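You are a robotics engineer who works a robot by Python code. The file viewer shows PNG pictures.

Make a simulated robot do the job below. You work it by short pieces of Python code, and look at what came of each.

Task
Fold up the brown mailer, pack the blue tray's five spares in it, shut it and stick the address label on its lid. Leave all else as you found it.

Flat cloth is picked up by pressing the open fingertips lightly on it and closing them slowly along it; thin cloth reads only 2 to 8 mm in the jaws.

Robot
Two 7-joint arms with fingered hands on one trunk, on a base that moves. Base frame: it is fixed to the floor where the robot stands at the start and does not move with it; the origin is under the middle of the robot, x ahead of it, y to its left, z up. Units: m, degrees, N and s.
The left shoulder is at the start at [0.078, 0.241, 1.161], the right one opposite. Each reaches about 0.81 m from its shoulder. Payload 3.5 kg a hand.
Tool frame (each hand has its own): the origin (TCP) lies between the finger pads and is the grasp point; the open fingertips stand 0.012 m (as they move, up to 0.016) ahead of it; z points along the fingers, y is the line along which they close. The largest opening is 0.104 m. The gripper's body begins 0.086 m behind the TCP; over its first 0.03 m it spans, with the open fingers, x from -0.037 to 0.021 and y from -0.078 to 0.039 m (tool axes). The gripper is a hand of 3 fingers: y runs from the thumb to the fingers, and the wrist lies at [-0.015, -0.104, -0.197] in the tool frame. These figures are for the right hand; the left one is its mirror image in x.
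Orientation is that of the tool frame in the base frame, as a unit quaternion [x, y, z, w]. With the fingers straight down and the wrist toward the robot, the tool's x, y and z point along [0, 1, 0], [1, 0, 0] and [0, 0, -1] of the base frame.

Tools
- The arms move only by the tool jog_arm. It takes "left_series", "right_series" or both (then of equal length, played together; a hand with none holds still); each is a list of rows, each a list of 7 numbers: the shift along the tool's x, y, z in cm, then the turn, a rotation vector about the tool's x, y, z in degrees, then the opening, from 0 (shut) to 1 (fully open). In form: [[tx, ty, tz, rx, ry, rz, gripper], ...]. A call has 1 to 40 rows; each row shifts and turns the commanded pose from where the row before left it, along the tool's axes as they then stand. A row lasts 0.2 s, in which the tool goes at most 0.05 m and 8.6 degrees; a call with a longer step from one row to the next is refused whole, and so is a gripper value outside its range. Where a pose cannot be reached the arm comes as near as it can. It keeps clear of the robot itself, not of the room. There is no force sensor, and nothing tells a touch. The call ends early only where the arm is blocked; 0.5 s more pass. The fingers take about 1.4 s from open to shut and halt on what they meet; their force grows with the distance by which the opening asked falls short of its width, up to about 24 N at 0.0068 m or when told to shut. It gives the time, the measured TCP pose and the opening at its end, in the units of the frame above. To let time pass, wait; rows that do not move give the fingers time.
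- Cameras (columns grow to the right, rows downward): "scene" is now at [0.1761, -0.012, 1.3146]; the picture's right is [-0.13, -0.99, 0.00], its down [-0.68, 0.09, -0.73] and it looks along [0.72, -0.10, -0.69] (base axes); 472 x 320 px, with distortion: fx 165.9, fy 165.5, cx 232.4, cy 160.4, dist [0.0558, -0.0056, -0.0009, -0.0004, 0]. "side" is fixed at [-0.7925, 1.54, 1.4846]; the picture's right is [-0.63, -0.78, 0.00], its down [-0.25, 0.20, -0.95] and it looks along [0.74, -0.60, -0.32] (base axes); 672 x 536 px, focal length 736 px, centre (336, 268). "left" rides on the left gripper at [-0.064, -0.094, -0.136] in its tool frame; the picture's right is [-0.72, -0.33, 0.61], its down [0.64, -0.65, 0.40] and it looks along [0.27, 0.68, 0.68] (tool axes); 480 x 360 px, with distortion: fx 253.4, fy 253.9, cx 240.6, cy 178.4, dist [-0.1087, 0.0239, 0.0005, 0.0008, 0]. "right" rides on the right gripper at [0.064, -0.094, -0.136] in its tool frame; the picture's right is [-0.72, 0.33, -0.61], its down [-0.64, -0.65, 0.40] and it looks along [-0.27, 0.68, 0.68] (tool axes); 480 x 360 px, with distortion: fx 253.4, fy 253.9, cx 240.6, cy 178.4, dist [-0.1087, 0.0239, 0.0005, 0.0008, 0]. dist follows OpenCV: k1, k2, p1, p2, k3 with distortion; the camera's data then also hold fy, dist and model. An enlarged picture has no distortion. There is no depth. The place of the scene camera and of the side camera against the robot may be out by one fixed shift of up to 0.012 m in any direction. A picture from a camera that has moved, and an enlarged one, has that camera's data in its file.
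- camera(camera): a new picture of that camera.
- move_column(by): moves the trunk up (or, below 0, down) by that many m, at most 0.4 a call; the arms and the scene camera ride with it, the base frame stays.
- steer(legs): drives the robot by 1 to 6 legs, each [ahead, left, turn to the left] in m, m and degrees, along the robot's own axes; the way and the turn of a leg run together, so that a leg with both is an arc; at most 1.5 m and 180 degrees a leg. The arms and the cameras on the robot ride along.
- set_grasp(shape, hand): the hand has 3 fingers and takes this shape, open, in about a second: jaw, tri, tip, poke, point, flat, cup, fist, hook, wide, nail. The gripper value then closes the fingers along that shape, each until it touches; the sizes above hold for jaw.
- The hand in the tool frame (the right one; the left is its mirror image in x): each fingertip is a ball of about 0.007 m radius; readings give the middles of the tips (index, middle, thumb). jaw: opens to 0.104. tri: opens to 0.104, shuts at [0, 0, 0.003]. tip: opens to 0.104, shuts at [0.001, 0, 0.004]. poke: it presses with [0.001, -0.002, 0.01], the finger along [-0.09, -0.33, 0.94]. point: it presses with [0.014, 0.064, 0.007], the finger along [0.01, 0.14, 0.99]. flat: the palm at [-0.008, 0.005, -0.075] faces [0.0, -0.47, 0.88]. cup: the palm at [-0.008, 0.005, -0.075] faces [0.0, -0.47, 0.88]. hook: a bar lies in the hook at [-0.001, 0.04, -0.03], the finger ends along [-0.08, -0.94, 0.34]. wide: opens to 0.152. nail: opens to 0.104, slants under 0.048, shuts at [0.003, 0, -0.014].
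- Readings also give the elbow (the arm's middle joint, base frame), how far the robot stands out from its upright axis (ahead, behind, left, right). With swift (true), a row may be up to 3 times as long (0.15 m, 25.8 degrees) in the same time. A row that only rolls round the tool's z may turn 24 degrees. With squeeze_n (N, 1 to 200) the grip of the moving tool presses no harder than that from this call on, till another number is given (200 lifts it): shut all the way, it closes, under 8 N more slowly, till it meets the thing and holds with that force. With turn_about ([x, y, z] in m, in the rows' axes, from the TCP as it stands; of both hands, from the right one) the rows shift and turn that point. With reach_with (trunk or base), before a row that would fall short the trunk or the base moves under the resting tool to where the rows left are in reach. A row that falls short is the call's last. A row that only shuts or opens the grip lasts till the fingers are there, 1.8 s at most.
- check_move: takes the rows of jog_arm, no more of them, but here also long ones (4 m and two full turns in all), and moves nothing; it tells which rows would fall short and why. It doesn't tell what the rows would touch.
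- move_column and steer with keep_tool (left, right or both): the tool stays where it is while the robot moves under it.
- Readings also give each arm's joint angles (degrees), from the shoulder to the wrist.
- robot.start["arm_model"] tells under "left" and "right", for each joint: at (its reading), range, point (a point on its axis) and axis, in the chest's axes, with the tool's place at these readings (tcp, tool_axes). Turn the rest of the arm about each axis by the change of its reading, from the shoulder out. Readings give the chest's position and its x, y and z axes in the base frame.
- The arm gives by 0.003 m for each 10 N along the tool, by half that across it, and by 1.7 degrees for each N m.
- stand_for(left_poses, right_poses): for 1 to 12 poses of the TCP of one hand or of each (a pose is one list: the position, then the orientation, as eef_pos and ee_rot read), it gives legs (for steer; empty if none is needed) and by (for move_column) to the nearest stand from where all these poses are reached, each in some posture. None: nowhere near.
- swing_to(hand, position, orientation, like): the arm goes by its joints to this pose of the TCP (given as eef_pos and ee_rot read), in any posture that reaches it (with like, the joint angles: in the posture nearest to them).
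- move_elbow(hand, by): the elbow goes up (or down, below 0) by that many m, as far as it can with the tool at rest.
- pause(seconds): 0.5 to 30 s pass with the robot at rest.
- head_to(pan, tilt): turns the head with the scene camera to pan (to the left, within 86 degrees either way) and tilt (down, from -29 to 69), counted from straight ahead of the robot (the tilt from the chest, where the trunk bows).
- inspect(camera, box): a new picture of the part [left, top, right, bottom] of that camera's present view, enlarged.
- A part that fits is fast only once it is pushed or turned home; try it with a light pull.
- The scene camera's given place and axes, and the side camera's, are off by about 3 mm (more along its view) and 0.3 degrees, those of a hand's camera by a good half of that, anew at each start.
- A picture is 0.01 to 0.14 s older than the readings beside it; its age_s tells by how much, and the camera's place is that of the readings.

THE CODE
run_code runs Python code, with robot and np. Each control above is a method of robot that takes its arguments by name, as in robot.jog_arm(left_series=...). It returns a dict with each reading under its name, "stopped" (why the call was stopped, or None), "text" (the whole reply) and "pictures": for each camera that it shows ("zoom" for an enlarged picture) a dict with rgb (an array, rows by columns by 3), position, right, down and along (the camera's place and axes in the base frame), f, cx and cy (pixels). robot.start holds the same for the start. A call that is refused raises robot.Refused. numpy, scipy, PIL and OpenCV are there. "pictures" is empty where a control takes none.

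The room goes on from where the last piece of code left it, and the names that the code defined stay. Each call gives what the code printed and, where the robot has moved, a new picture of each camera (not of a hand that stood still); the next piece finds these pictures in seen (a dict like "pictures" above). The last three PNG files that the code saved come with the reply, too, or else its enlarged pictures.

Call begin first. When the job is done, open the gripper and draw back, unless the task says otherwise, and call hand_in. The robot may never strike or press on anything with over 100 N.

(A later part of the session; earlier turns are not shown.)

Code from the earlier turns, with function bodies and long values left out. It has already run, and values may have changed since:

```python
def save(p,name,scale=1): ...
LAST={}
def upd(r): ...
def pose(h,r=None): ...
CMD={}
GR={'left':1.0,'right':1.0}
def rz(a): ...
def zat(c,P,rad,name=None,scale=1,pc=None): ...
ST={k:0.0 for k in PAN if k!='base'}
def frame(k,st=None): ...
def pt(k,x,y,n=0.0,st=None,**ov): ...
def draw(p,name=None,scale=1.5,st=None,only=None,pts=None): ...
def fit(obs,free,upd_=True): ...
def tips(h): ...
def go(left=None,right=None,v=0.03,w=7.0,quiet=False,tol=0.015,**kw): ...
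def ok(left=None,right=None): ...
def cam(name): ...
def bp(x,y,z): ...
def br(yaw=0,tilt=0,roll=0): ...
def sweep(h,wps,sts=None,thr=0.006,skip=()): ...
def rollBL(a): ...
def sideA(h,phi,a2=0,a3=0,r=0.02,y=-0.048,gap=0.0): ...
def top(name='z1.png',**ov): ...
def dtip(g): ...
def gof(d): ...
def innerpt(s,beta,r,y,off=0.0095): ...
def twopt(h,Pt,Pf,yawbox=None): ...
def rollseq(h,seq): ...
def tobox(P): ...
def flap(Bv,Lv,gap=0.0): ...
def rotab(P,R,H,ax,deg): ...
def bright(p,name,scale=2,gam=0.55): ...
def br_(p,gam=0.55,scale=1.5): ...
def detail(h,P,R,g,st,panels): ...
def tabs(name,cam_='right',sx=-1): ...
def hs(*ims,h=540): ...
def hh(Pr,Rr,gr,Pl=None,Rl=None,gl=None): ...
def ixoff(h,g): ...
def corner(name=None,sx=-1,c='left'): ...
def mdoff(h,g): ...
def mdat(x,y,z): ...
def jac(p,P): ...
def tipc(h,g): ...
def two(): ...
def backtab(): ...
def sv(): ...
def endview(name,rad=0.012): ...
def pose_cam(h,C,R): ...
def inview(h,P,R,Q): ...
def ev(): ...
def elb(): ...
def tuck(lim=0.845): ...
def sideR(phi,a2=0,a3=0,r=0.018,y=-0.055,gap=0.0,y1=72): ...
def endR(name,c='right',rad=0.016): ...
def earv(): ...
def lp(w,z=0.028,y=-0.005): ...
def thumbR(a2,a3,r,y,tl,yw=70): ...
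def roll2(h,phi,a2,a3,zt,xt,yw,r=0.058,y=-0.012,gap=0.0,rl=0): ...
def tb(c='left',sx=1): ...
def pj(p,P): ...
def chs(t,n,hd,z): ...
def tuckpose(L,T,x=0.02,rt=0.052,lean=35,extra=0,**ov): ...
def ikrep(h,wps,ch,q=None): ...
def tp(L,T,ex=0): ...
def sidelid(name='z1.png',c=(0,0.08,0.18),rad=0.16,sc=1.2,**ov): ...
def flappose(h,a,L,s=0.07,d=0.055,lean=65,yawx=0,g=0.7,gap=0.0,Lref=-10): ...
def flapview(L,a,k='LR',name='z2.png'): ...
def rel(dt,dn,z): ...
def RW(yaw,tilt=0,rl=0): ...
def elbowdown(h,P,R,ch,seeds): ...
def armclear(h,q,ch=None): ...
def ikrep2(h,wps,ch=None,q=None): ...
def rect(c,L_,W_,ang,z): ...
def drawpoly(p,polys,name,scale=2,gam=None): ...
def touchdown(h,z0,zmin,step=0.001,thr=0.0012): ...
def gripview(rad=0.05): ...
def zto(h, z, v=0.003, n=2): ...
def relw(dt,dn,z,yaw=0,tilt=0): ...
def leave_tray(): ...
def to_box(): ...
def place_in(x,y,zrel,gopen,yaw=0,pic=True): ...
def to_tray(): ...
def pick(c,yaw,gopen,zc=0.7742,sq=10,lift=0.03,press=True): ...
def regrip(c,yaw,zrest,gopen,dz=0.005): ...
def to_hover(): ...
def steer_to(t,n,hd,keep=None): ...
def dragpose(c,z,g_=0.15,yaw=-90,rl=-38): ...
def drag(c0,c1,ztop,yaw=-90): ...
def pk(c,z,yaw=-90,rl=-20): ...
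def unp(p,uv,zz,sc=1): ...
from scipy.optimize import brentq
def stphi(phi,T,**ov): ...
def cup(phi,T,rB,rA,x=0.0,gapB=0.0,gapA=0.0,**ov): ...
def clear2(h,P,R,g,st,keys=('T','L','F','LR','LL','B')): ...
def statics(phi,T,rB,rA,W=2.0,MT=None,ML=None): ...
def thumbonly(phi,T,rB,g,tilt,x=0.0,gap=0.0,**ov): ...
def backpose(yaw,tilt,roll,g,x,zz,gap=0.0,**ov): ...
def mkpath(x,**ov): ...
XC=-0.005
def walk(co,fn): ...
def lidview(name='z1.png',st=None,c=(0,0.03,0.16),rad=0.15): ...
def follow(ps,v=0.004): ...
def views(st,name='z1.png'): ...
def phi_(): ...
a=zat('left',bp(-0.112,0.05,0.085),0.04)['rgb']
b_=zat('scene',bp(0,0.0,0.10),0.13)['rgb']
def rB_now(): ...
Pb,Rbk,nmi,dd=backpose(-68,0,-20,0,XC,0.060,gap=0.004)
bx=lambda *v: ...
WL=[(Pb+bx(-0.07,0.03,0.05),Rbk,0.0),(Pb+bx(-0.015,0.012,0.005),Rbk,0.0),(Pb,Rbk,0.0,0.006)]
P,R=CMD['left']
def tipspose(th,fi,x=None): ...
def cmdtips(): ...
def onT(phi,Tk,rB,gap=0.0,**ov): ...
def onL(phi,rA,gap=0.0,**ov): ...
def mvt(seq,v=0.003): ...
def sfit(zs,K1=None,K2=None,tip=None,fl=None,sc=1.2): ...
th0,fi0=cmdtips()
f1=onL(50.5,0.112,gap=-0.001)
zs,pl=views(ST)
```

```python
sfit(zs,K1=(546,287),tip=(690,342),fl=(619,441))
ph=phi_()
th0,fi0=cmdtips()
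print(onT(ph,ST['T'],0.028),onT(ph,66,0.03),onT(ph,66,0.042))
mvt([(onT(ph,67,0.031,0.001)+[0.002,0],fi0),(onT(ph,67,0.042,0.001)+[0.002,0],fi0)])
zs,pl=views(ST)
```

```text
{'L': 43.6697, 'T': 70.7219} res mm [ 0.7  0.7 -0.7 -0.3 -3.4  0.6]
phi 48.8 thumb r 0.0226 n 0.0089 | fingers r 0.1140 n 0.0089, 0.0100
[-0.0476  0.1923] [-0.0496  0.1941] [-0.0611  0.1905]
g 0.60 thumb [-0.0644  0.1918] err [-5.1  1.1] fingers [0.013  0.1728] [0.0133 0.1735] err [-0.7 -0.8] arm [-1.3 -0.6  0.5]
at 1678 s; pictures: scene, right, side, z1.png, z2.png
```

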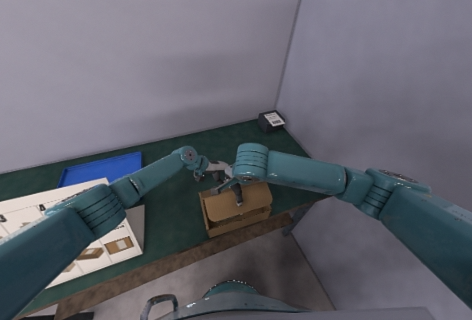

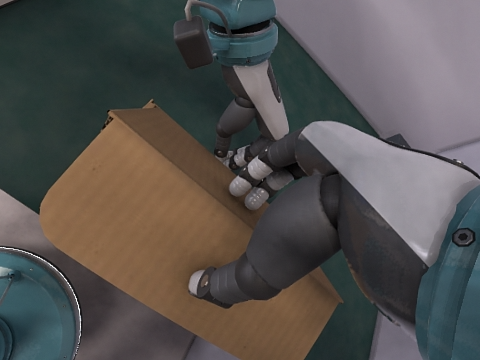

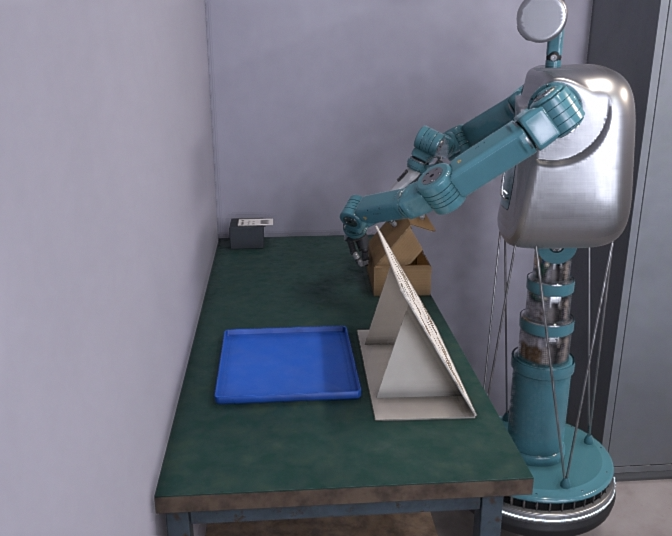

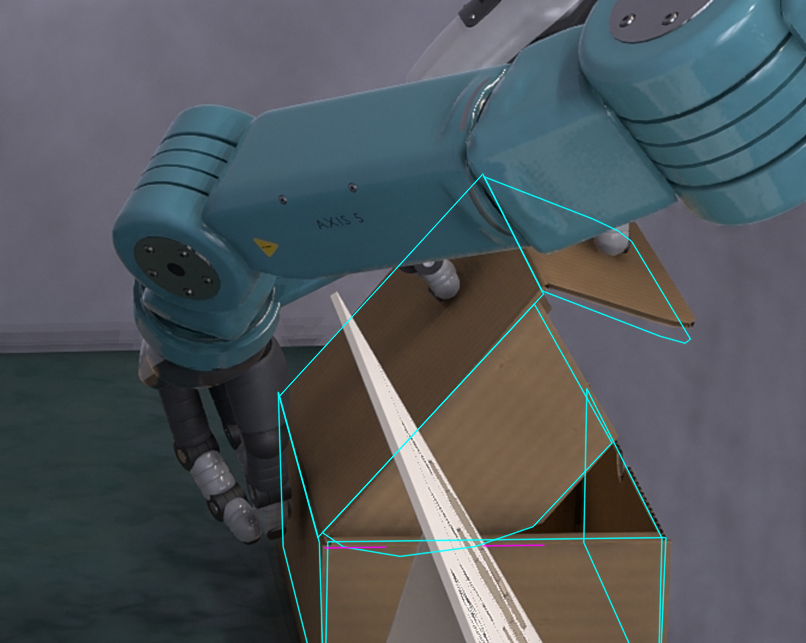

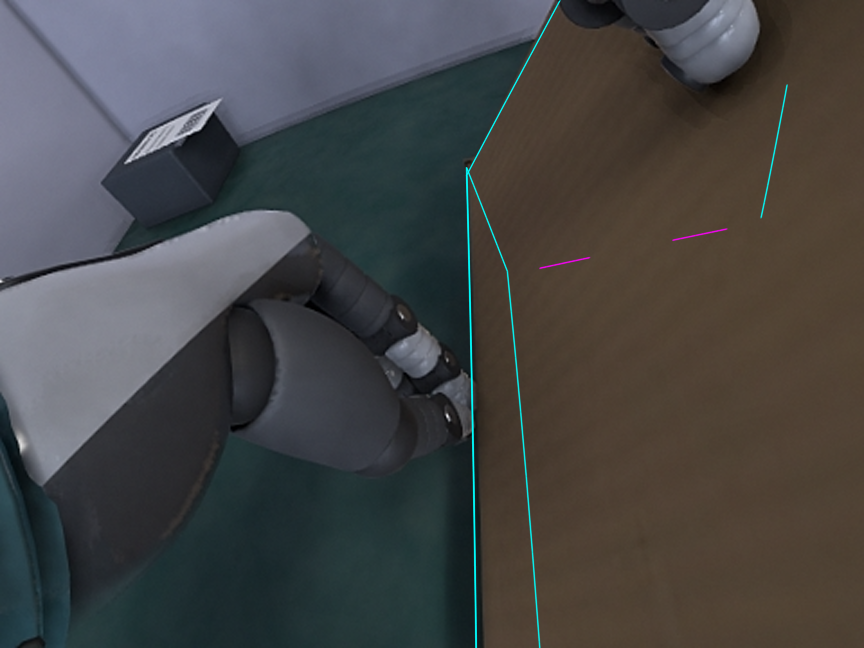

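```python
ET=np.array([0.004,0.0]); EF=np.array([0.0,0.0])
def tgt(phi,Tk,rB,rA,gB=0.0,gA=0.0): return (onT(phi,Tk,rB,gB)+ET,onL(phi,rA,gA+0.0008)+EF)
print(fi0,tgt(48.8,65,0.055,0.114))
seq=[tgt(48.8,65,0.055,0.114,0.001),tgt(48.5,73,0.055,0.112),tgt(48,82,0.055,0.110),tgt(47,90,0.054,0.107),tgt(45.5,96,0.054,0.103)]
for s_ in seq[::2]:
    P,R,g_=tipspose(*s_); print(round(g_,2),np.round(tobox(P),3),hh(P,R,g_))
mvt(seq)
zs,pl=views(stphi(45.5,96))
```

```text
[0.0138 0.1739] (array([-0.0697,  0.1876]), array([0.0112, 0.1746]))
0.67 [-0.005 -0.029  0.184] (60.2, 'ix2', 'cam')
0.63 [-0.005 -0.027  0.173] (61.7, 'ix2', 'cam')
0.61 [-0.005 -0.024  0.16 ] (63.5, 'ix2', 'cam')
g 0.61 thumb [-0.0649  0.1519] err [-3.3 -0.9] fingers [0.0128 0.1603] [0.013  0.1598] err [-0.8 -2.6] arm [-0.2 -2.1 -1.2]
at 1682 s; pictures: scene, right, side, z1.png, z2.png
```

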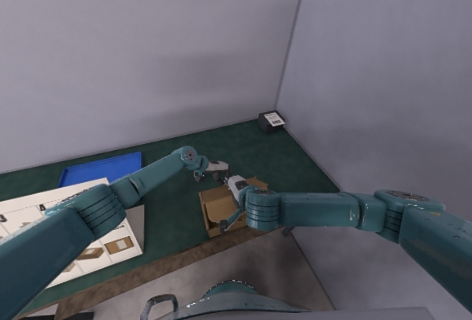

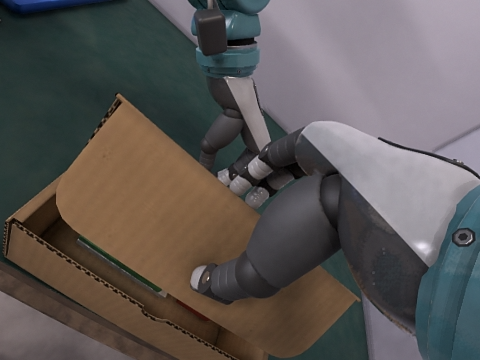

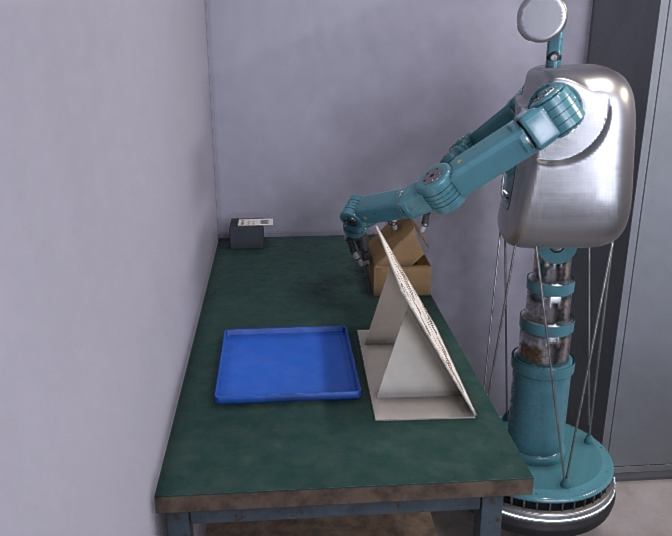

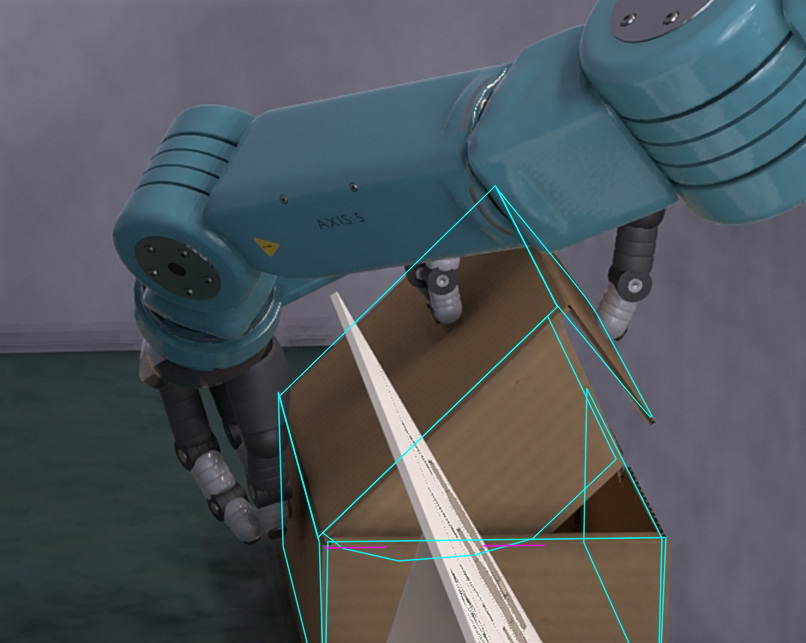

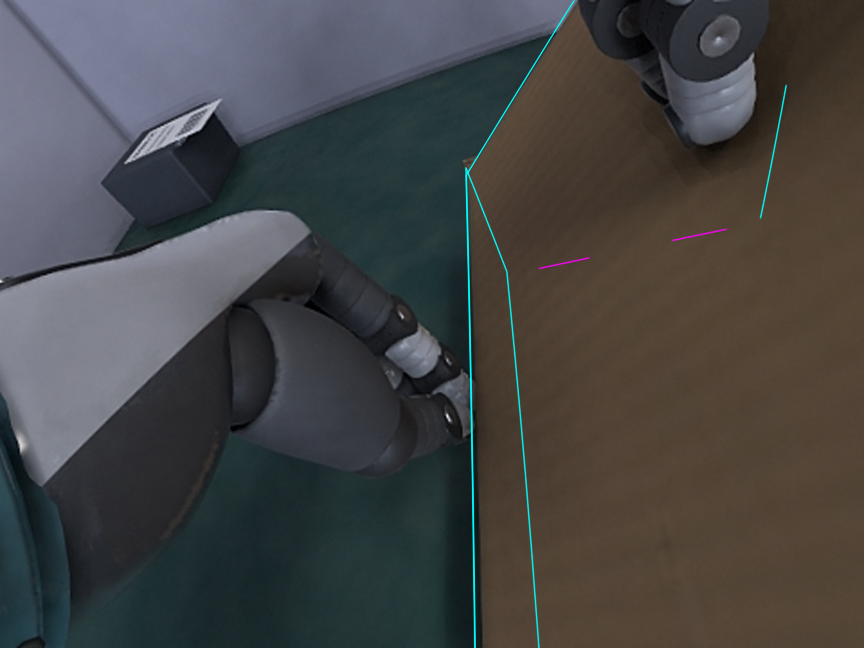

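```python
sfit(zs,K1=(565,305),tip=(653,422),fl=(622,468))
mvt([tgt(41,100,0.054,0.099),tgt(36.5,105,0.054,0.094)])
zs,pl=views(stphi(35,104))
pr=cam('right'); draw(pr,'z2.png',1.8,st=stphi(35,104),only=['L','T','F','L1']);
```

```text
{'L': 48.1917, 'T': 95.6937} res mm [ 0.7  0.6  0.5  0.6 -2.3 -1.5]
phi 44.3 thumb r 0.0510 n 0.0076 | fingers r 0.1018 n 0.0088, 0.0086
g 0.61 thumb [-0.0676  0.1263] err [-3.9  2. ] fingers [0.008  0.1462] [0.0084 0.1456] err [-1.1 -0.2] arm [-0.6 -2.5  1. ]
at 1684 s; pictures: scene, right, side, z1.png, z2.png
```

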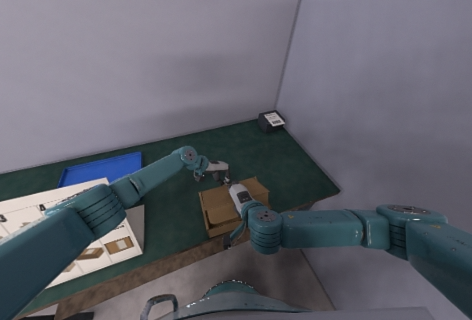

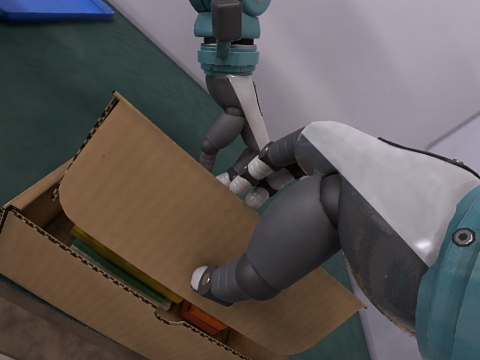

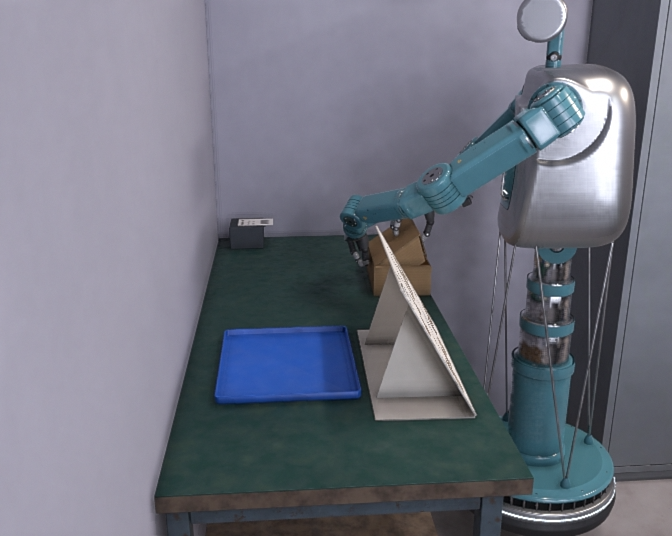

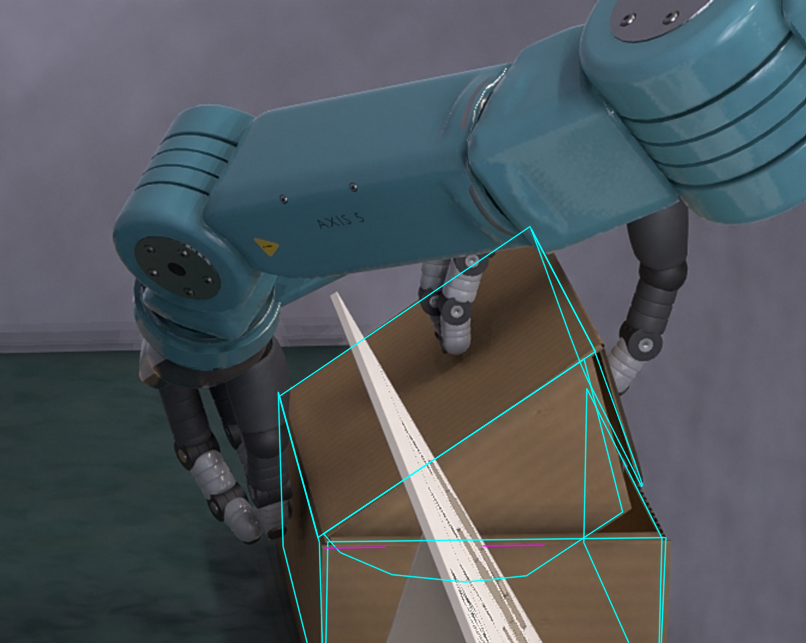

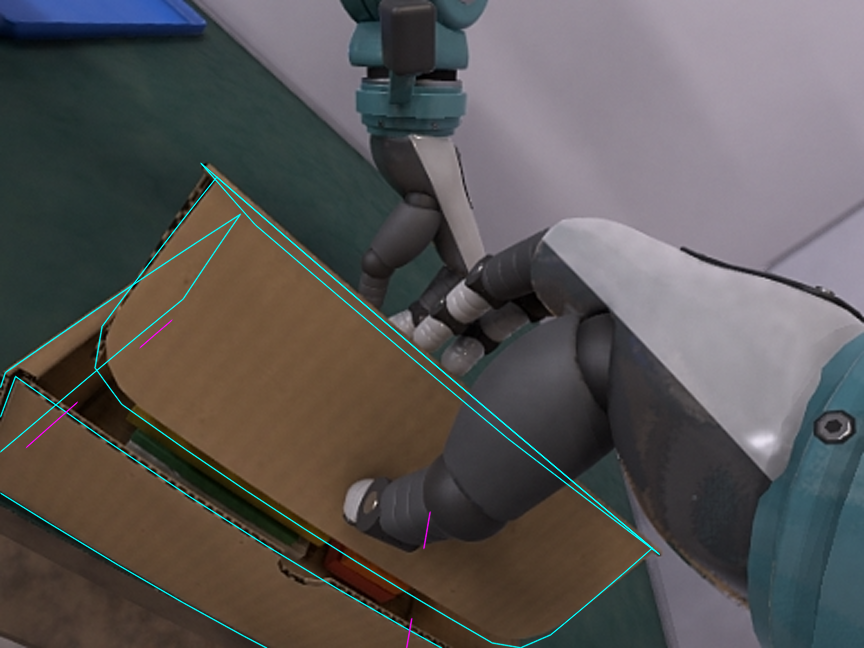

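```python
mvt([tgt(33.5,107,0.054,0.092),tgt(31,108,0.054,0.090)])
zs=zat('side',bp(-0.08,-0.06,0.10),0.06); draw(zs,'z1.png',1.3,st=stphi(30.5,107.5),only=['T','F'])
save(br_(zs['rgb']),'z3.png',1.3)
pr=cam('right'); draw(pr,'z2.png',1.8,st=stphi(30.5,107.5),only=['L','T','F','L1']);
```

```text
g 0.61 thumb [-0.0681  0.1078] err [-3.8 -1.1] fingers [0.0054 0.1362] [0.0057 0.1358] err [-1.5 -1. ] arm [-0.5 -2.7  0.4]
Traceback (most recent call last):
  File "code316", line 3, in <module>
    save(br_(zs['rgb']),'z3.png',1.3)
         ~~~^^^^^^^^^^^
  File "code111", line 3, in br_
    im=(255*(p['rgb']/255.)**gam).astype(np.uint8);return cv2.resize(im,None,fx=scale,fy=scale,interpolation=cv2.INTER_CUBIC)
             ~^^^^^^^
IndexError: only integers, slices (`:`), ellipsis (`...`), numpy.newaxis (`None`) and integer or boolean arrays are valid indices
at 1686 s; pictures: scene, right, side, z1.png
```

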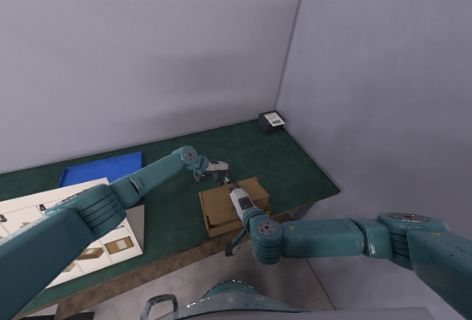

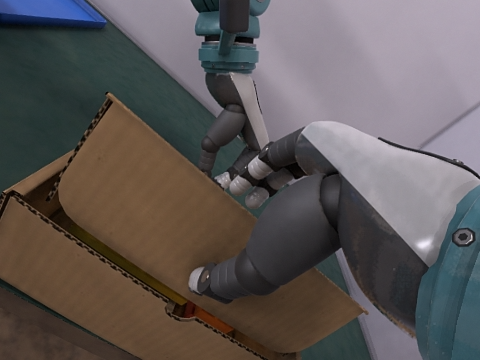

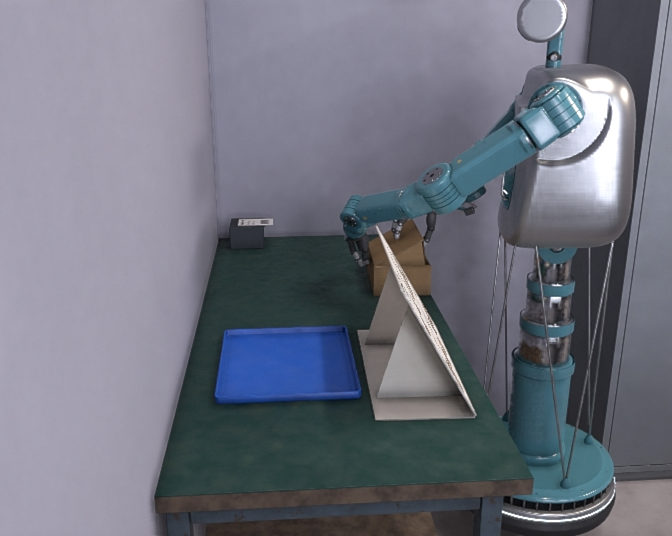

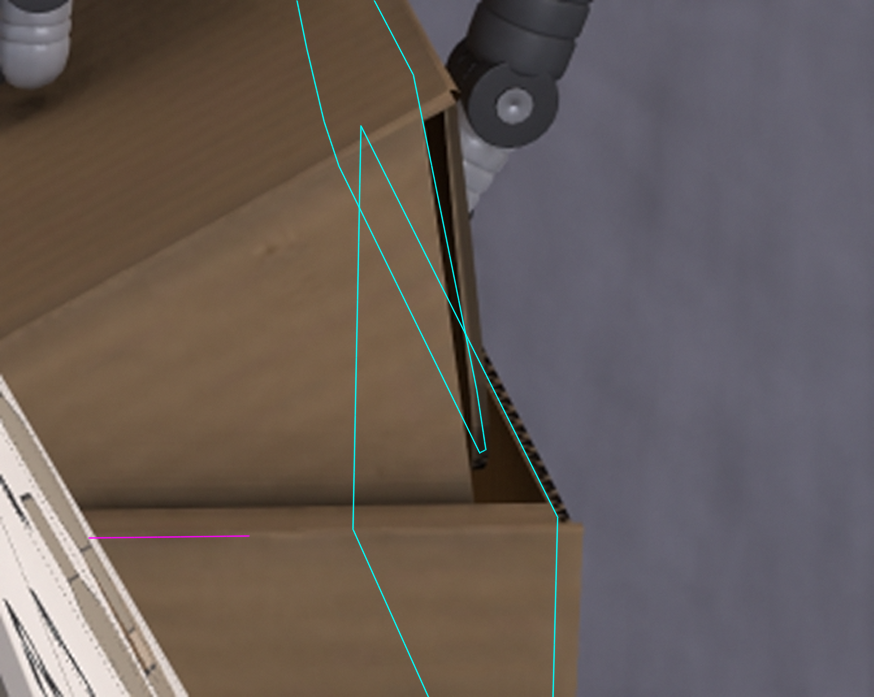

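```python
th0,fi0=cmdtips(); print(th0,fi0)
f=lambda phi,rA: onL(phi,rA,0.0008)
mvt([(th0+[-0.0015,-0.006],f(28.5,0.090)),(th0+[-0.004,-0.012],f(25.5,0.090))])
zs=zat('side',bp(-0.08,-0.06,0.10),0.06); a=br_(zs)
pr=cam('right'); draw(pr,'z2.png',1.8,st=stphi(25,104),only=['L','T','F','L1']); save(a,'z1.png')
```

```text
[-0.0643  0.1089] [0.007 0.137]
g 0.62 thumb [-0.0728  0.0961] err [-4.5 -0.8] fingers [-0.0004  0.129 ] [-0.      0.1285] err [-2.4 -1. ] arm [-1.2 -3.3  0.5]
at 1688 s; pictures: scene, right, side, z2.png, z1.png
```

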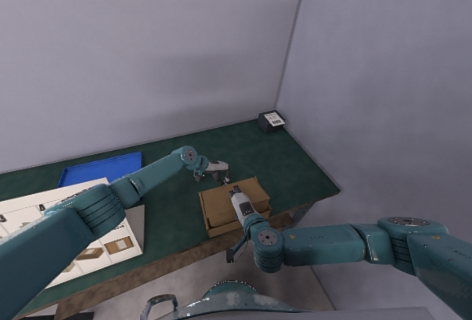

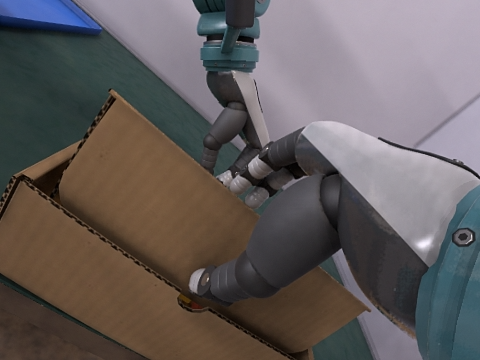

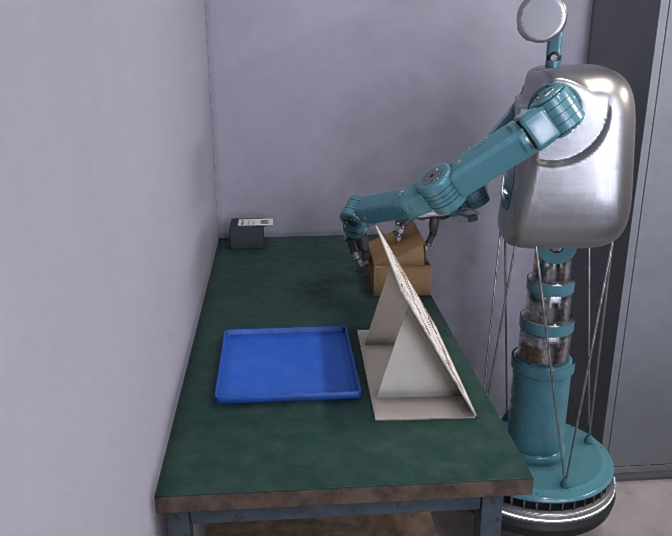

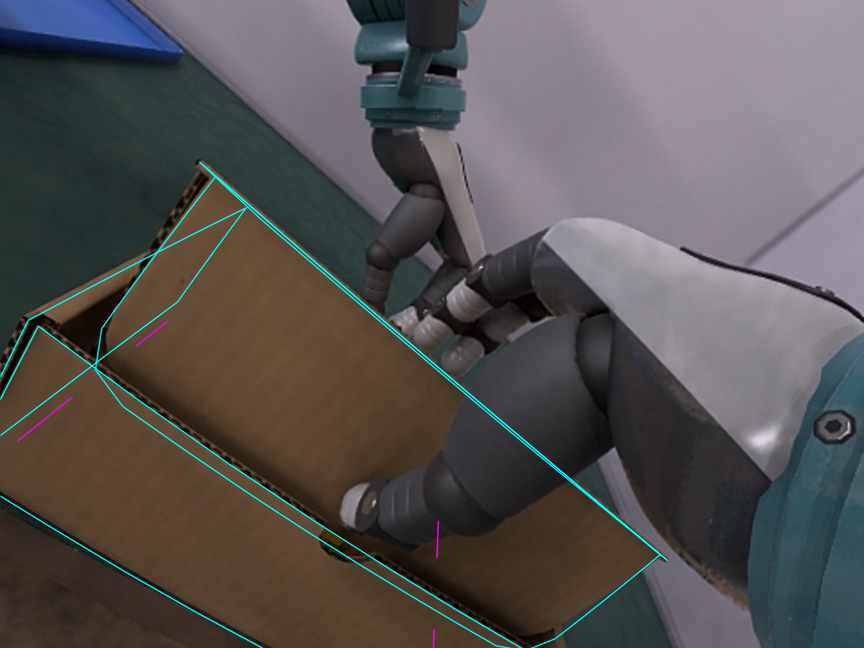

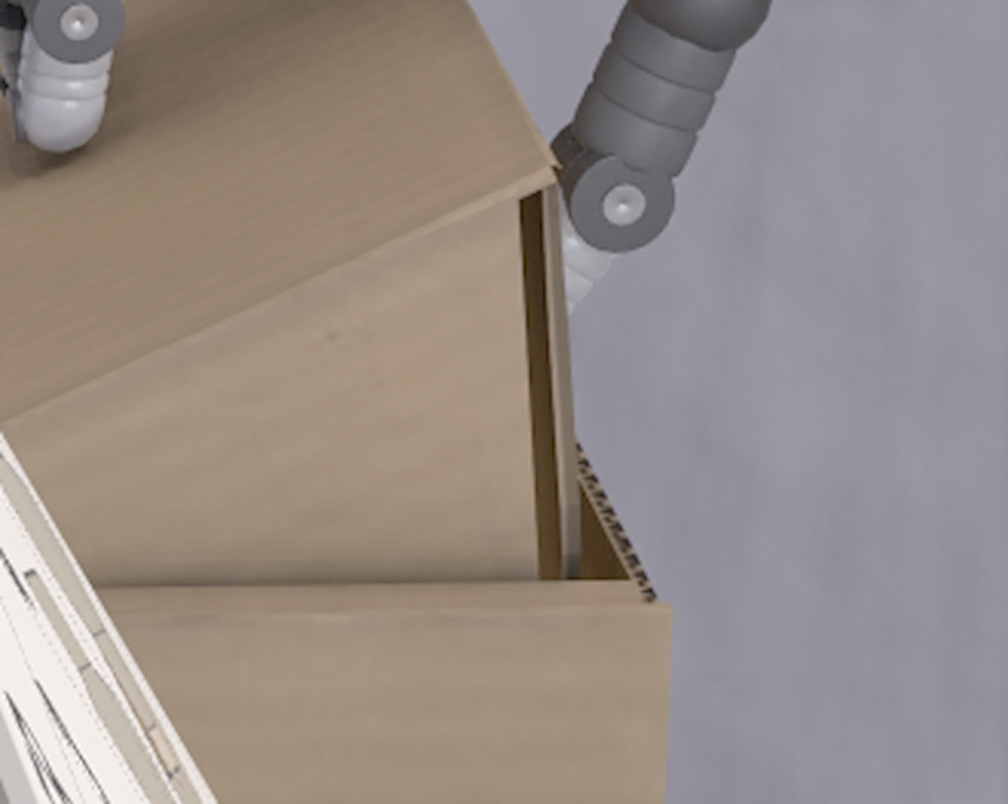

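```python
mvt([([-0.074,0.099],f(24,0.090)),([-0.084,0.101],f(21.5,0.091)),([-0.096,0.100],f(18,0.093))])
zs=zat('side',bp(-0.08,-0.06,0.10),0.06); a=br_(zs)
save(a,'z1.png')
mvt([([-0.106,0.09],f(11,0.096)),([-0.112,0.08],f(5,0.099))])
zs,pl=views(stphi(5,92),'z3.png')
```

```text
g 0.76 thumb [-0.0989  0.0989] err [-2.9 -1.1] fingers [-0.0074  0.1194] [-0.0072  0.1197] err [-1.2 -0.6] arm [-0.  -2.3 -0.2]
g 0.79 thumb [-0.1138  0.0792] err [-1.8 -0.8] fingers [-0.019   0.0994] [-0.0176  0.0999] err [-0.  -0.9] arm [-0.  -0.6  0. ]
at 1693 s; pictures: scene, right, side, z1.png, z3.png, z2.png
```

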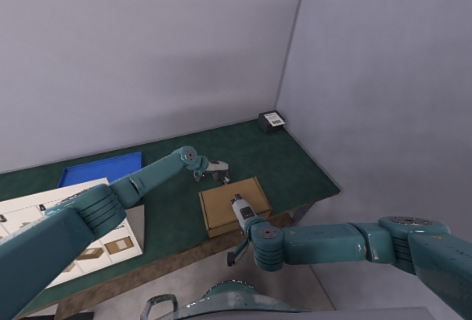

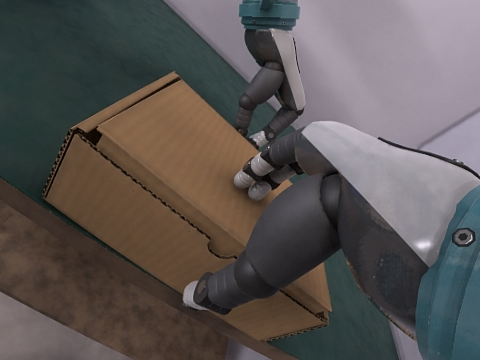

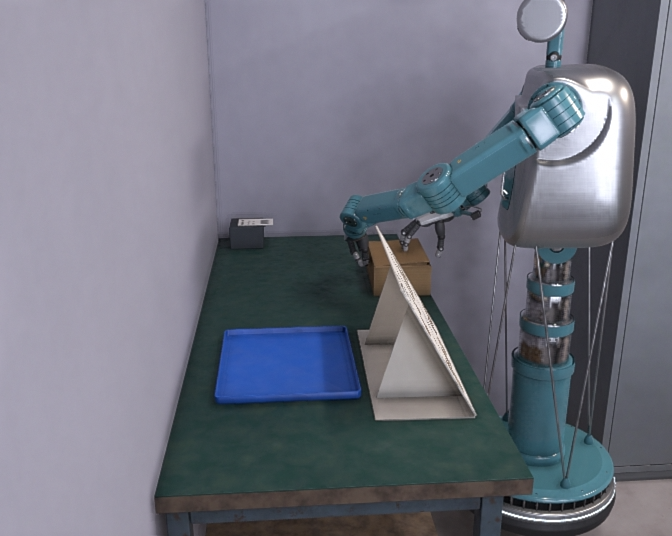

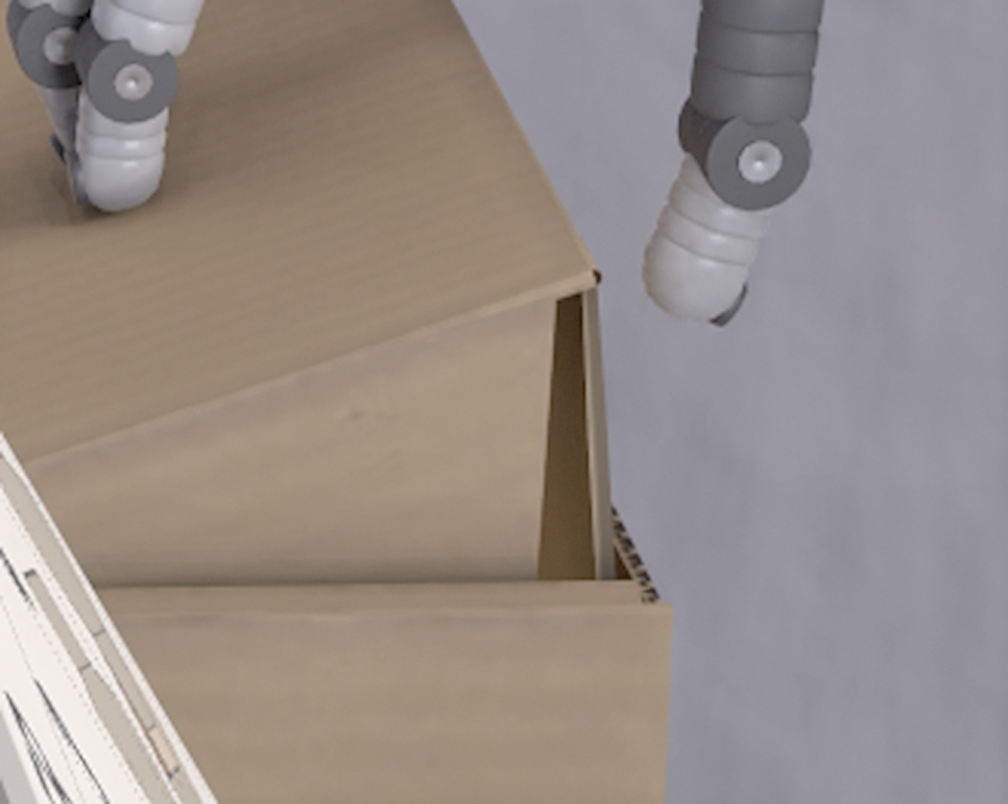

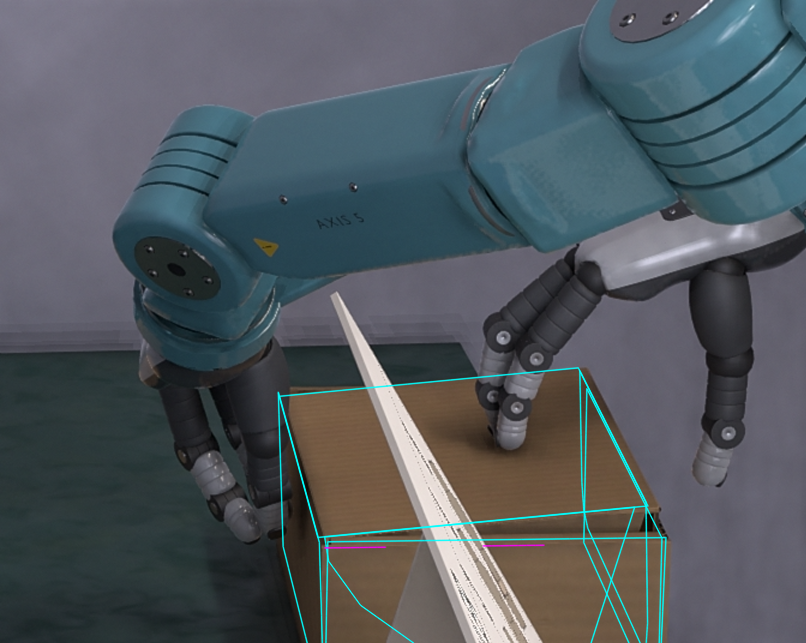

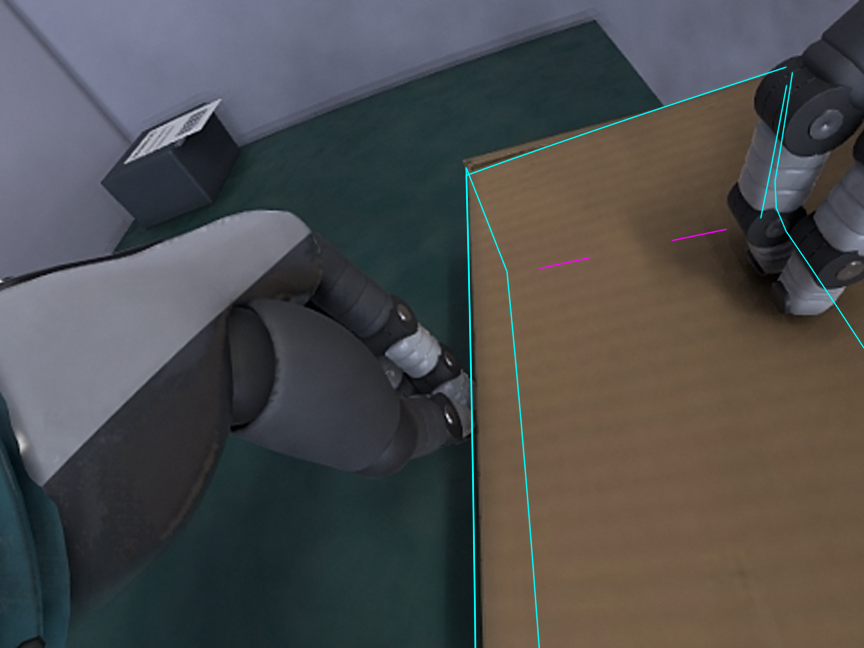

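```python
th0,fi0=cmdtips()
for dz in (0.004,0.007,0.009,0.011,0.013):
    mvt([(th0-[0,dz],fi0-[0,dz])],v=0.002)
    if (pose('right')[0]-CMD['right'][0])[2]>0.0035: break
zs=zat('side',bp(-0.08,-0.02,0.08),0.08); save(br_(zs),'z1.png')
pr=zat('right',bp(-0.05,-0.06,0.08),0.09); save(br_(pr),'z2.png')
```

```text
g 0.79 thumb [-0.1151  0.0763] err [-3.1  0.3] fingers [-0.0203  0.0965] [-0.0207  0.0958] err [-2.2 -0.4] arm [ 0.4 -1.9  1.1]
g 0.79 thumb [-0.1155  0.0727] err [-3.5 -0.3] fingers [-0.0207  0.0925] [-0.0211  0.0918] err [-2.6 -1.3] arm [ 0.2 -2.3  0.3]
g 0.79 thumb [-0.1155  0.0719] err [-3.5  0.9] fingers [-0.0207  0.0917] [-0.0211  0.091 ] err [-2.6 -0.1] arm [-0.2 -2.3  1.5]
g 0.79 thumb [-0.1145  0.0694] err [-2.5  0.4] fingers [-0.0197  0.0898] [-0.0201  0.089 ] err [-1.6 -0.1] arm [ 0.2 -1.3  1.3]
g 0.79 thumb [-0.1129  0.0687] err [-0.9  1.7] fingers [-0.0183  0.0897] [-0.0187  0.089 ] err [-0.2  1.8] arm [-0.5  0.2  2.9]
at 1699 s; pictures: scene, right, side, z1.png, z2.png
```

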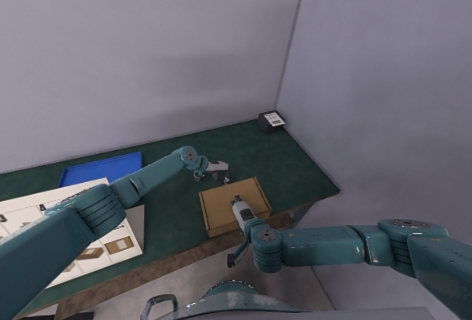

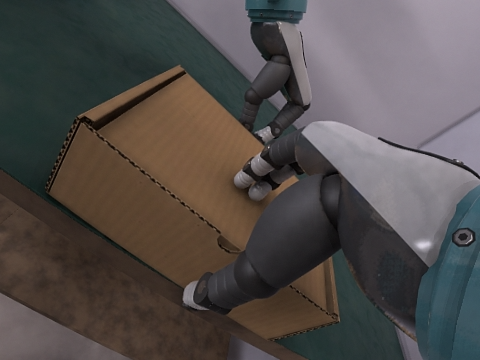

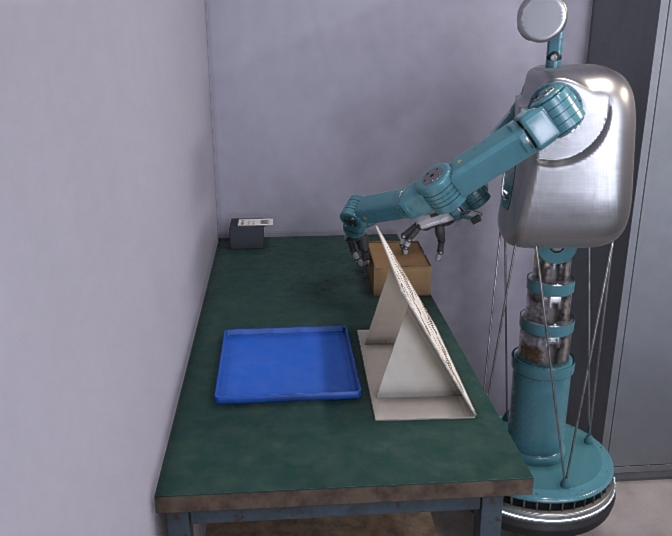

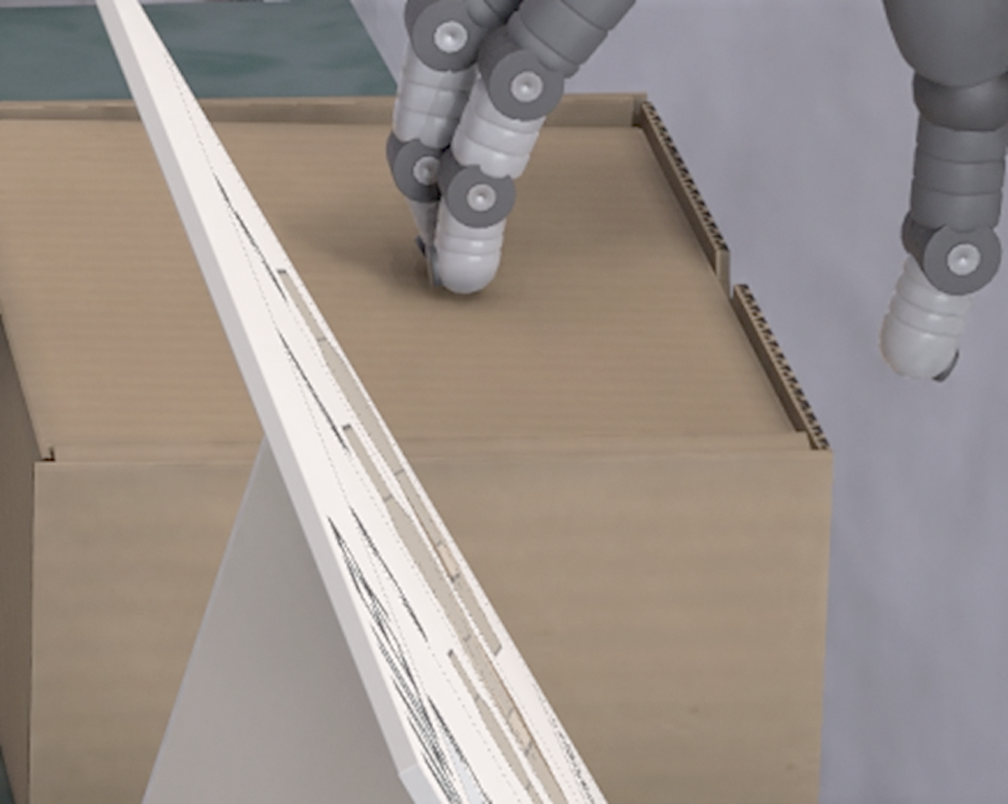

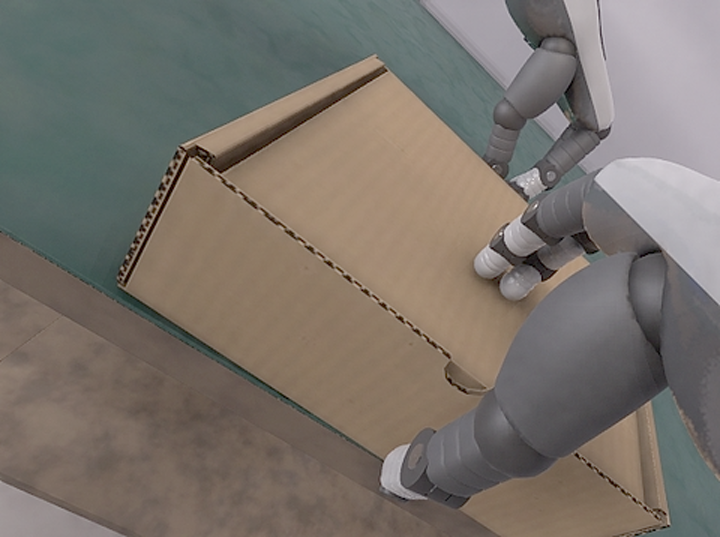

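```python
upd(robot.pause(seconds=1.0))
th0,fi0=cmdtips()
mvt([(th0+[0,0.009],fi0+[0,0.009])],v=0.001)
a=br_(zat('side',bp(-0.08,-0.04,0.08),0.05),scale=1)
mvt([(th0+[0,0.018],fi0+[0,0.018])],v=0.0015)
upd(robot.pause(seconds=2.0))
b_=br_(zat('side',bp(-0.08,-0.04,0.08),0.05),scale=1)
save(np.hstack([a,b_]),'z1.png')
```

```text
g 0.79 thumb [-0.1155  0.0749] err [-3.5 -1.1] fingers [-0.0206  0.0947] [-0.0187  0.0945] err [-1.3 -1.9] arm [-0.1 -2.2 -0.5]
g 0.79 thumb [-0.1146  0.0845] err [-2.6 -0.5] fingers [-0.0197  0.1043] [-0.0177  0.1041] err [-0.4 -1.3] arm [-0.7 -1.3  0.1]
at 1707 s; pictures: scene, right, side, z1.png
```

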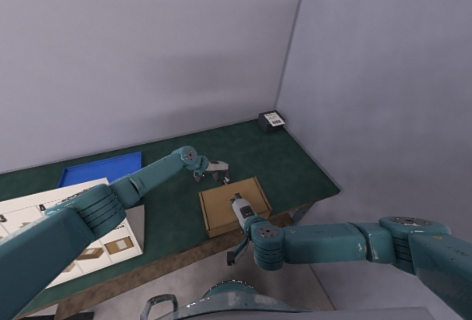

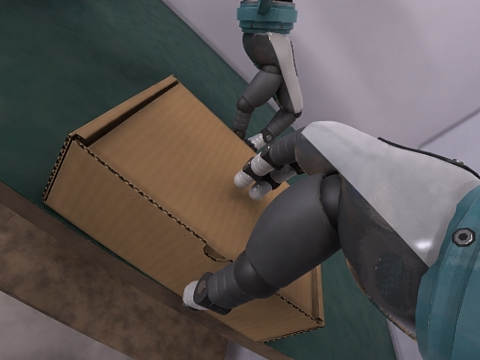

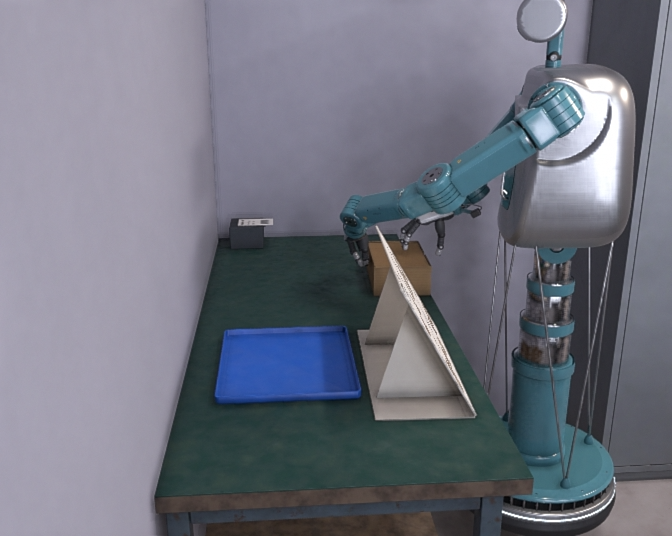

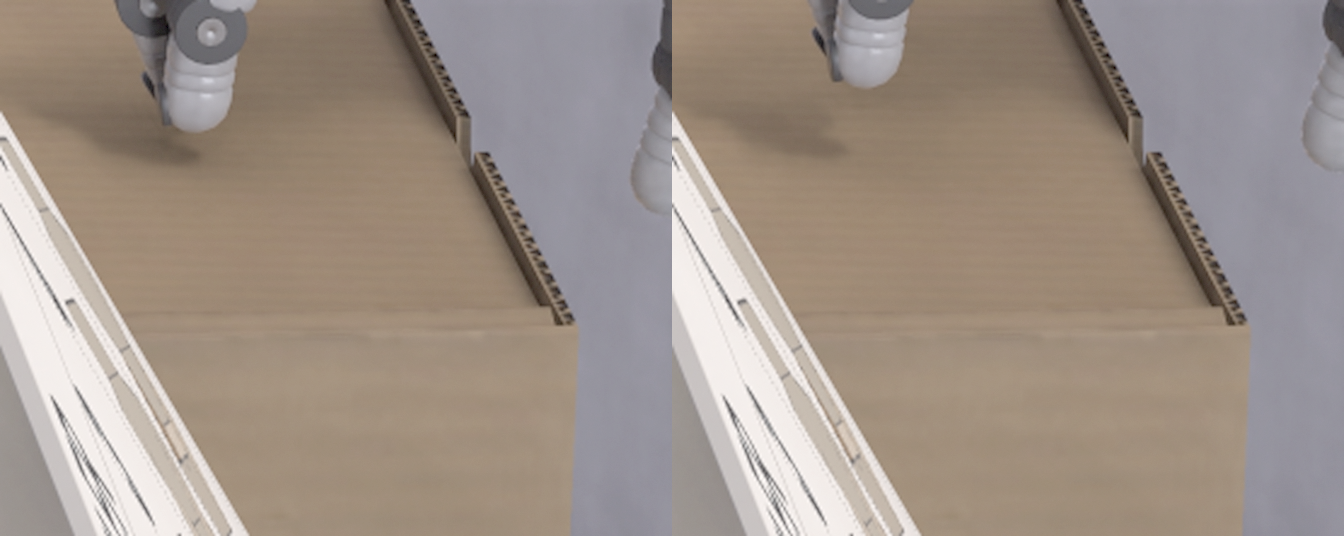

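```python
ST.update(L=180-ST['B']+1.0,T=90)
P,R=CMD['left']
WL=[(P+bx(-0.005,0.010,0.004),R,0.0,0.005),(P+bx(-0.04,0.015,0.07),R,0.0),(np.array([0.285,0.62,0.98]),RW(-45,0,-8),0.0)]
ikrep2('left',WL); sweep('left',WL,thr=0.02); assert ok(left=WL)
go(left=WL,v=0.015,w=4)
P,R=CMD['right']
wr=[(P+np.array([0,0,0.05]),R,GR['right'])]; assert ok(right=wr); go(right=wr,v=0.015)
zl=zat('scene',np.array([0.865,0.92,0.83]),0.12,'z1.png',1.8)
zsd=zat('side',np.array([0.865,0.92,0.82]),0.10,'z2.png',1.4)
zb=zat('scene',bp(0,0,0.08),0.13); draw(zb,'z3.png',1.6,only=['L'])
```

```text
[ 57   8 -68  41  94 -49 -36] 0.0004 elb [0.145 0.451 1.107] wr [0.321 0.644 1.006] sign,wall (np.float64(0.085), np.float64(0.331))
   [ 60  21 -69  63  91 -53 -23] 0.0011 elb [0.08  0.469 1.127] wr [0.286 0.65  1.072] sign,wall (np.float64(0.061), np.float64(0.325))
   [ 55  48 -59 107  59 -59  24] 0.0025 elb [-0.06   0.435  1.154] wr [0.181 0.576 1.173] sign,wall (np.float64(0.106), np.float64(0.399))
sweep left {'B': (6.7, 'ix0', 0), 'L': (10.0, 'th1', 0)}
left pos [0.2873 0.6201 0.9817] err mm [2.3 0.1 1.7] rot err [-0.  -0.3 -0. ] w 0.0 elbow [-0.067  0.447  1.184] q [64.8, 51.2, -72.4, 107.0, 61.4, -52.6, 29.3]
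right pos [0.4526 0.4323 0.9079] err mm [-1.1 -1.1  0.4] rot err [-0.2  0.2 -0.2] w 0.0815 elbow [0.732 0.209 1.067] q [42.6, 31.6, -87.8, 128.6, -8.5, -86.5, 78.5]
at 1712 s; pictures: scene, right, left, side, z1.png, z2.png, z3.png
```

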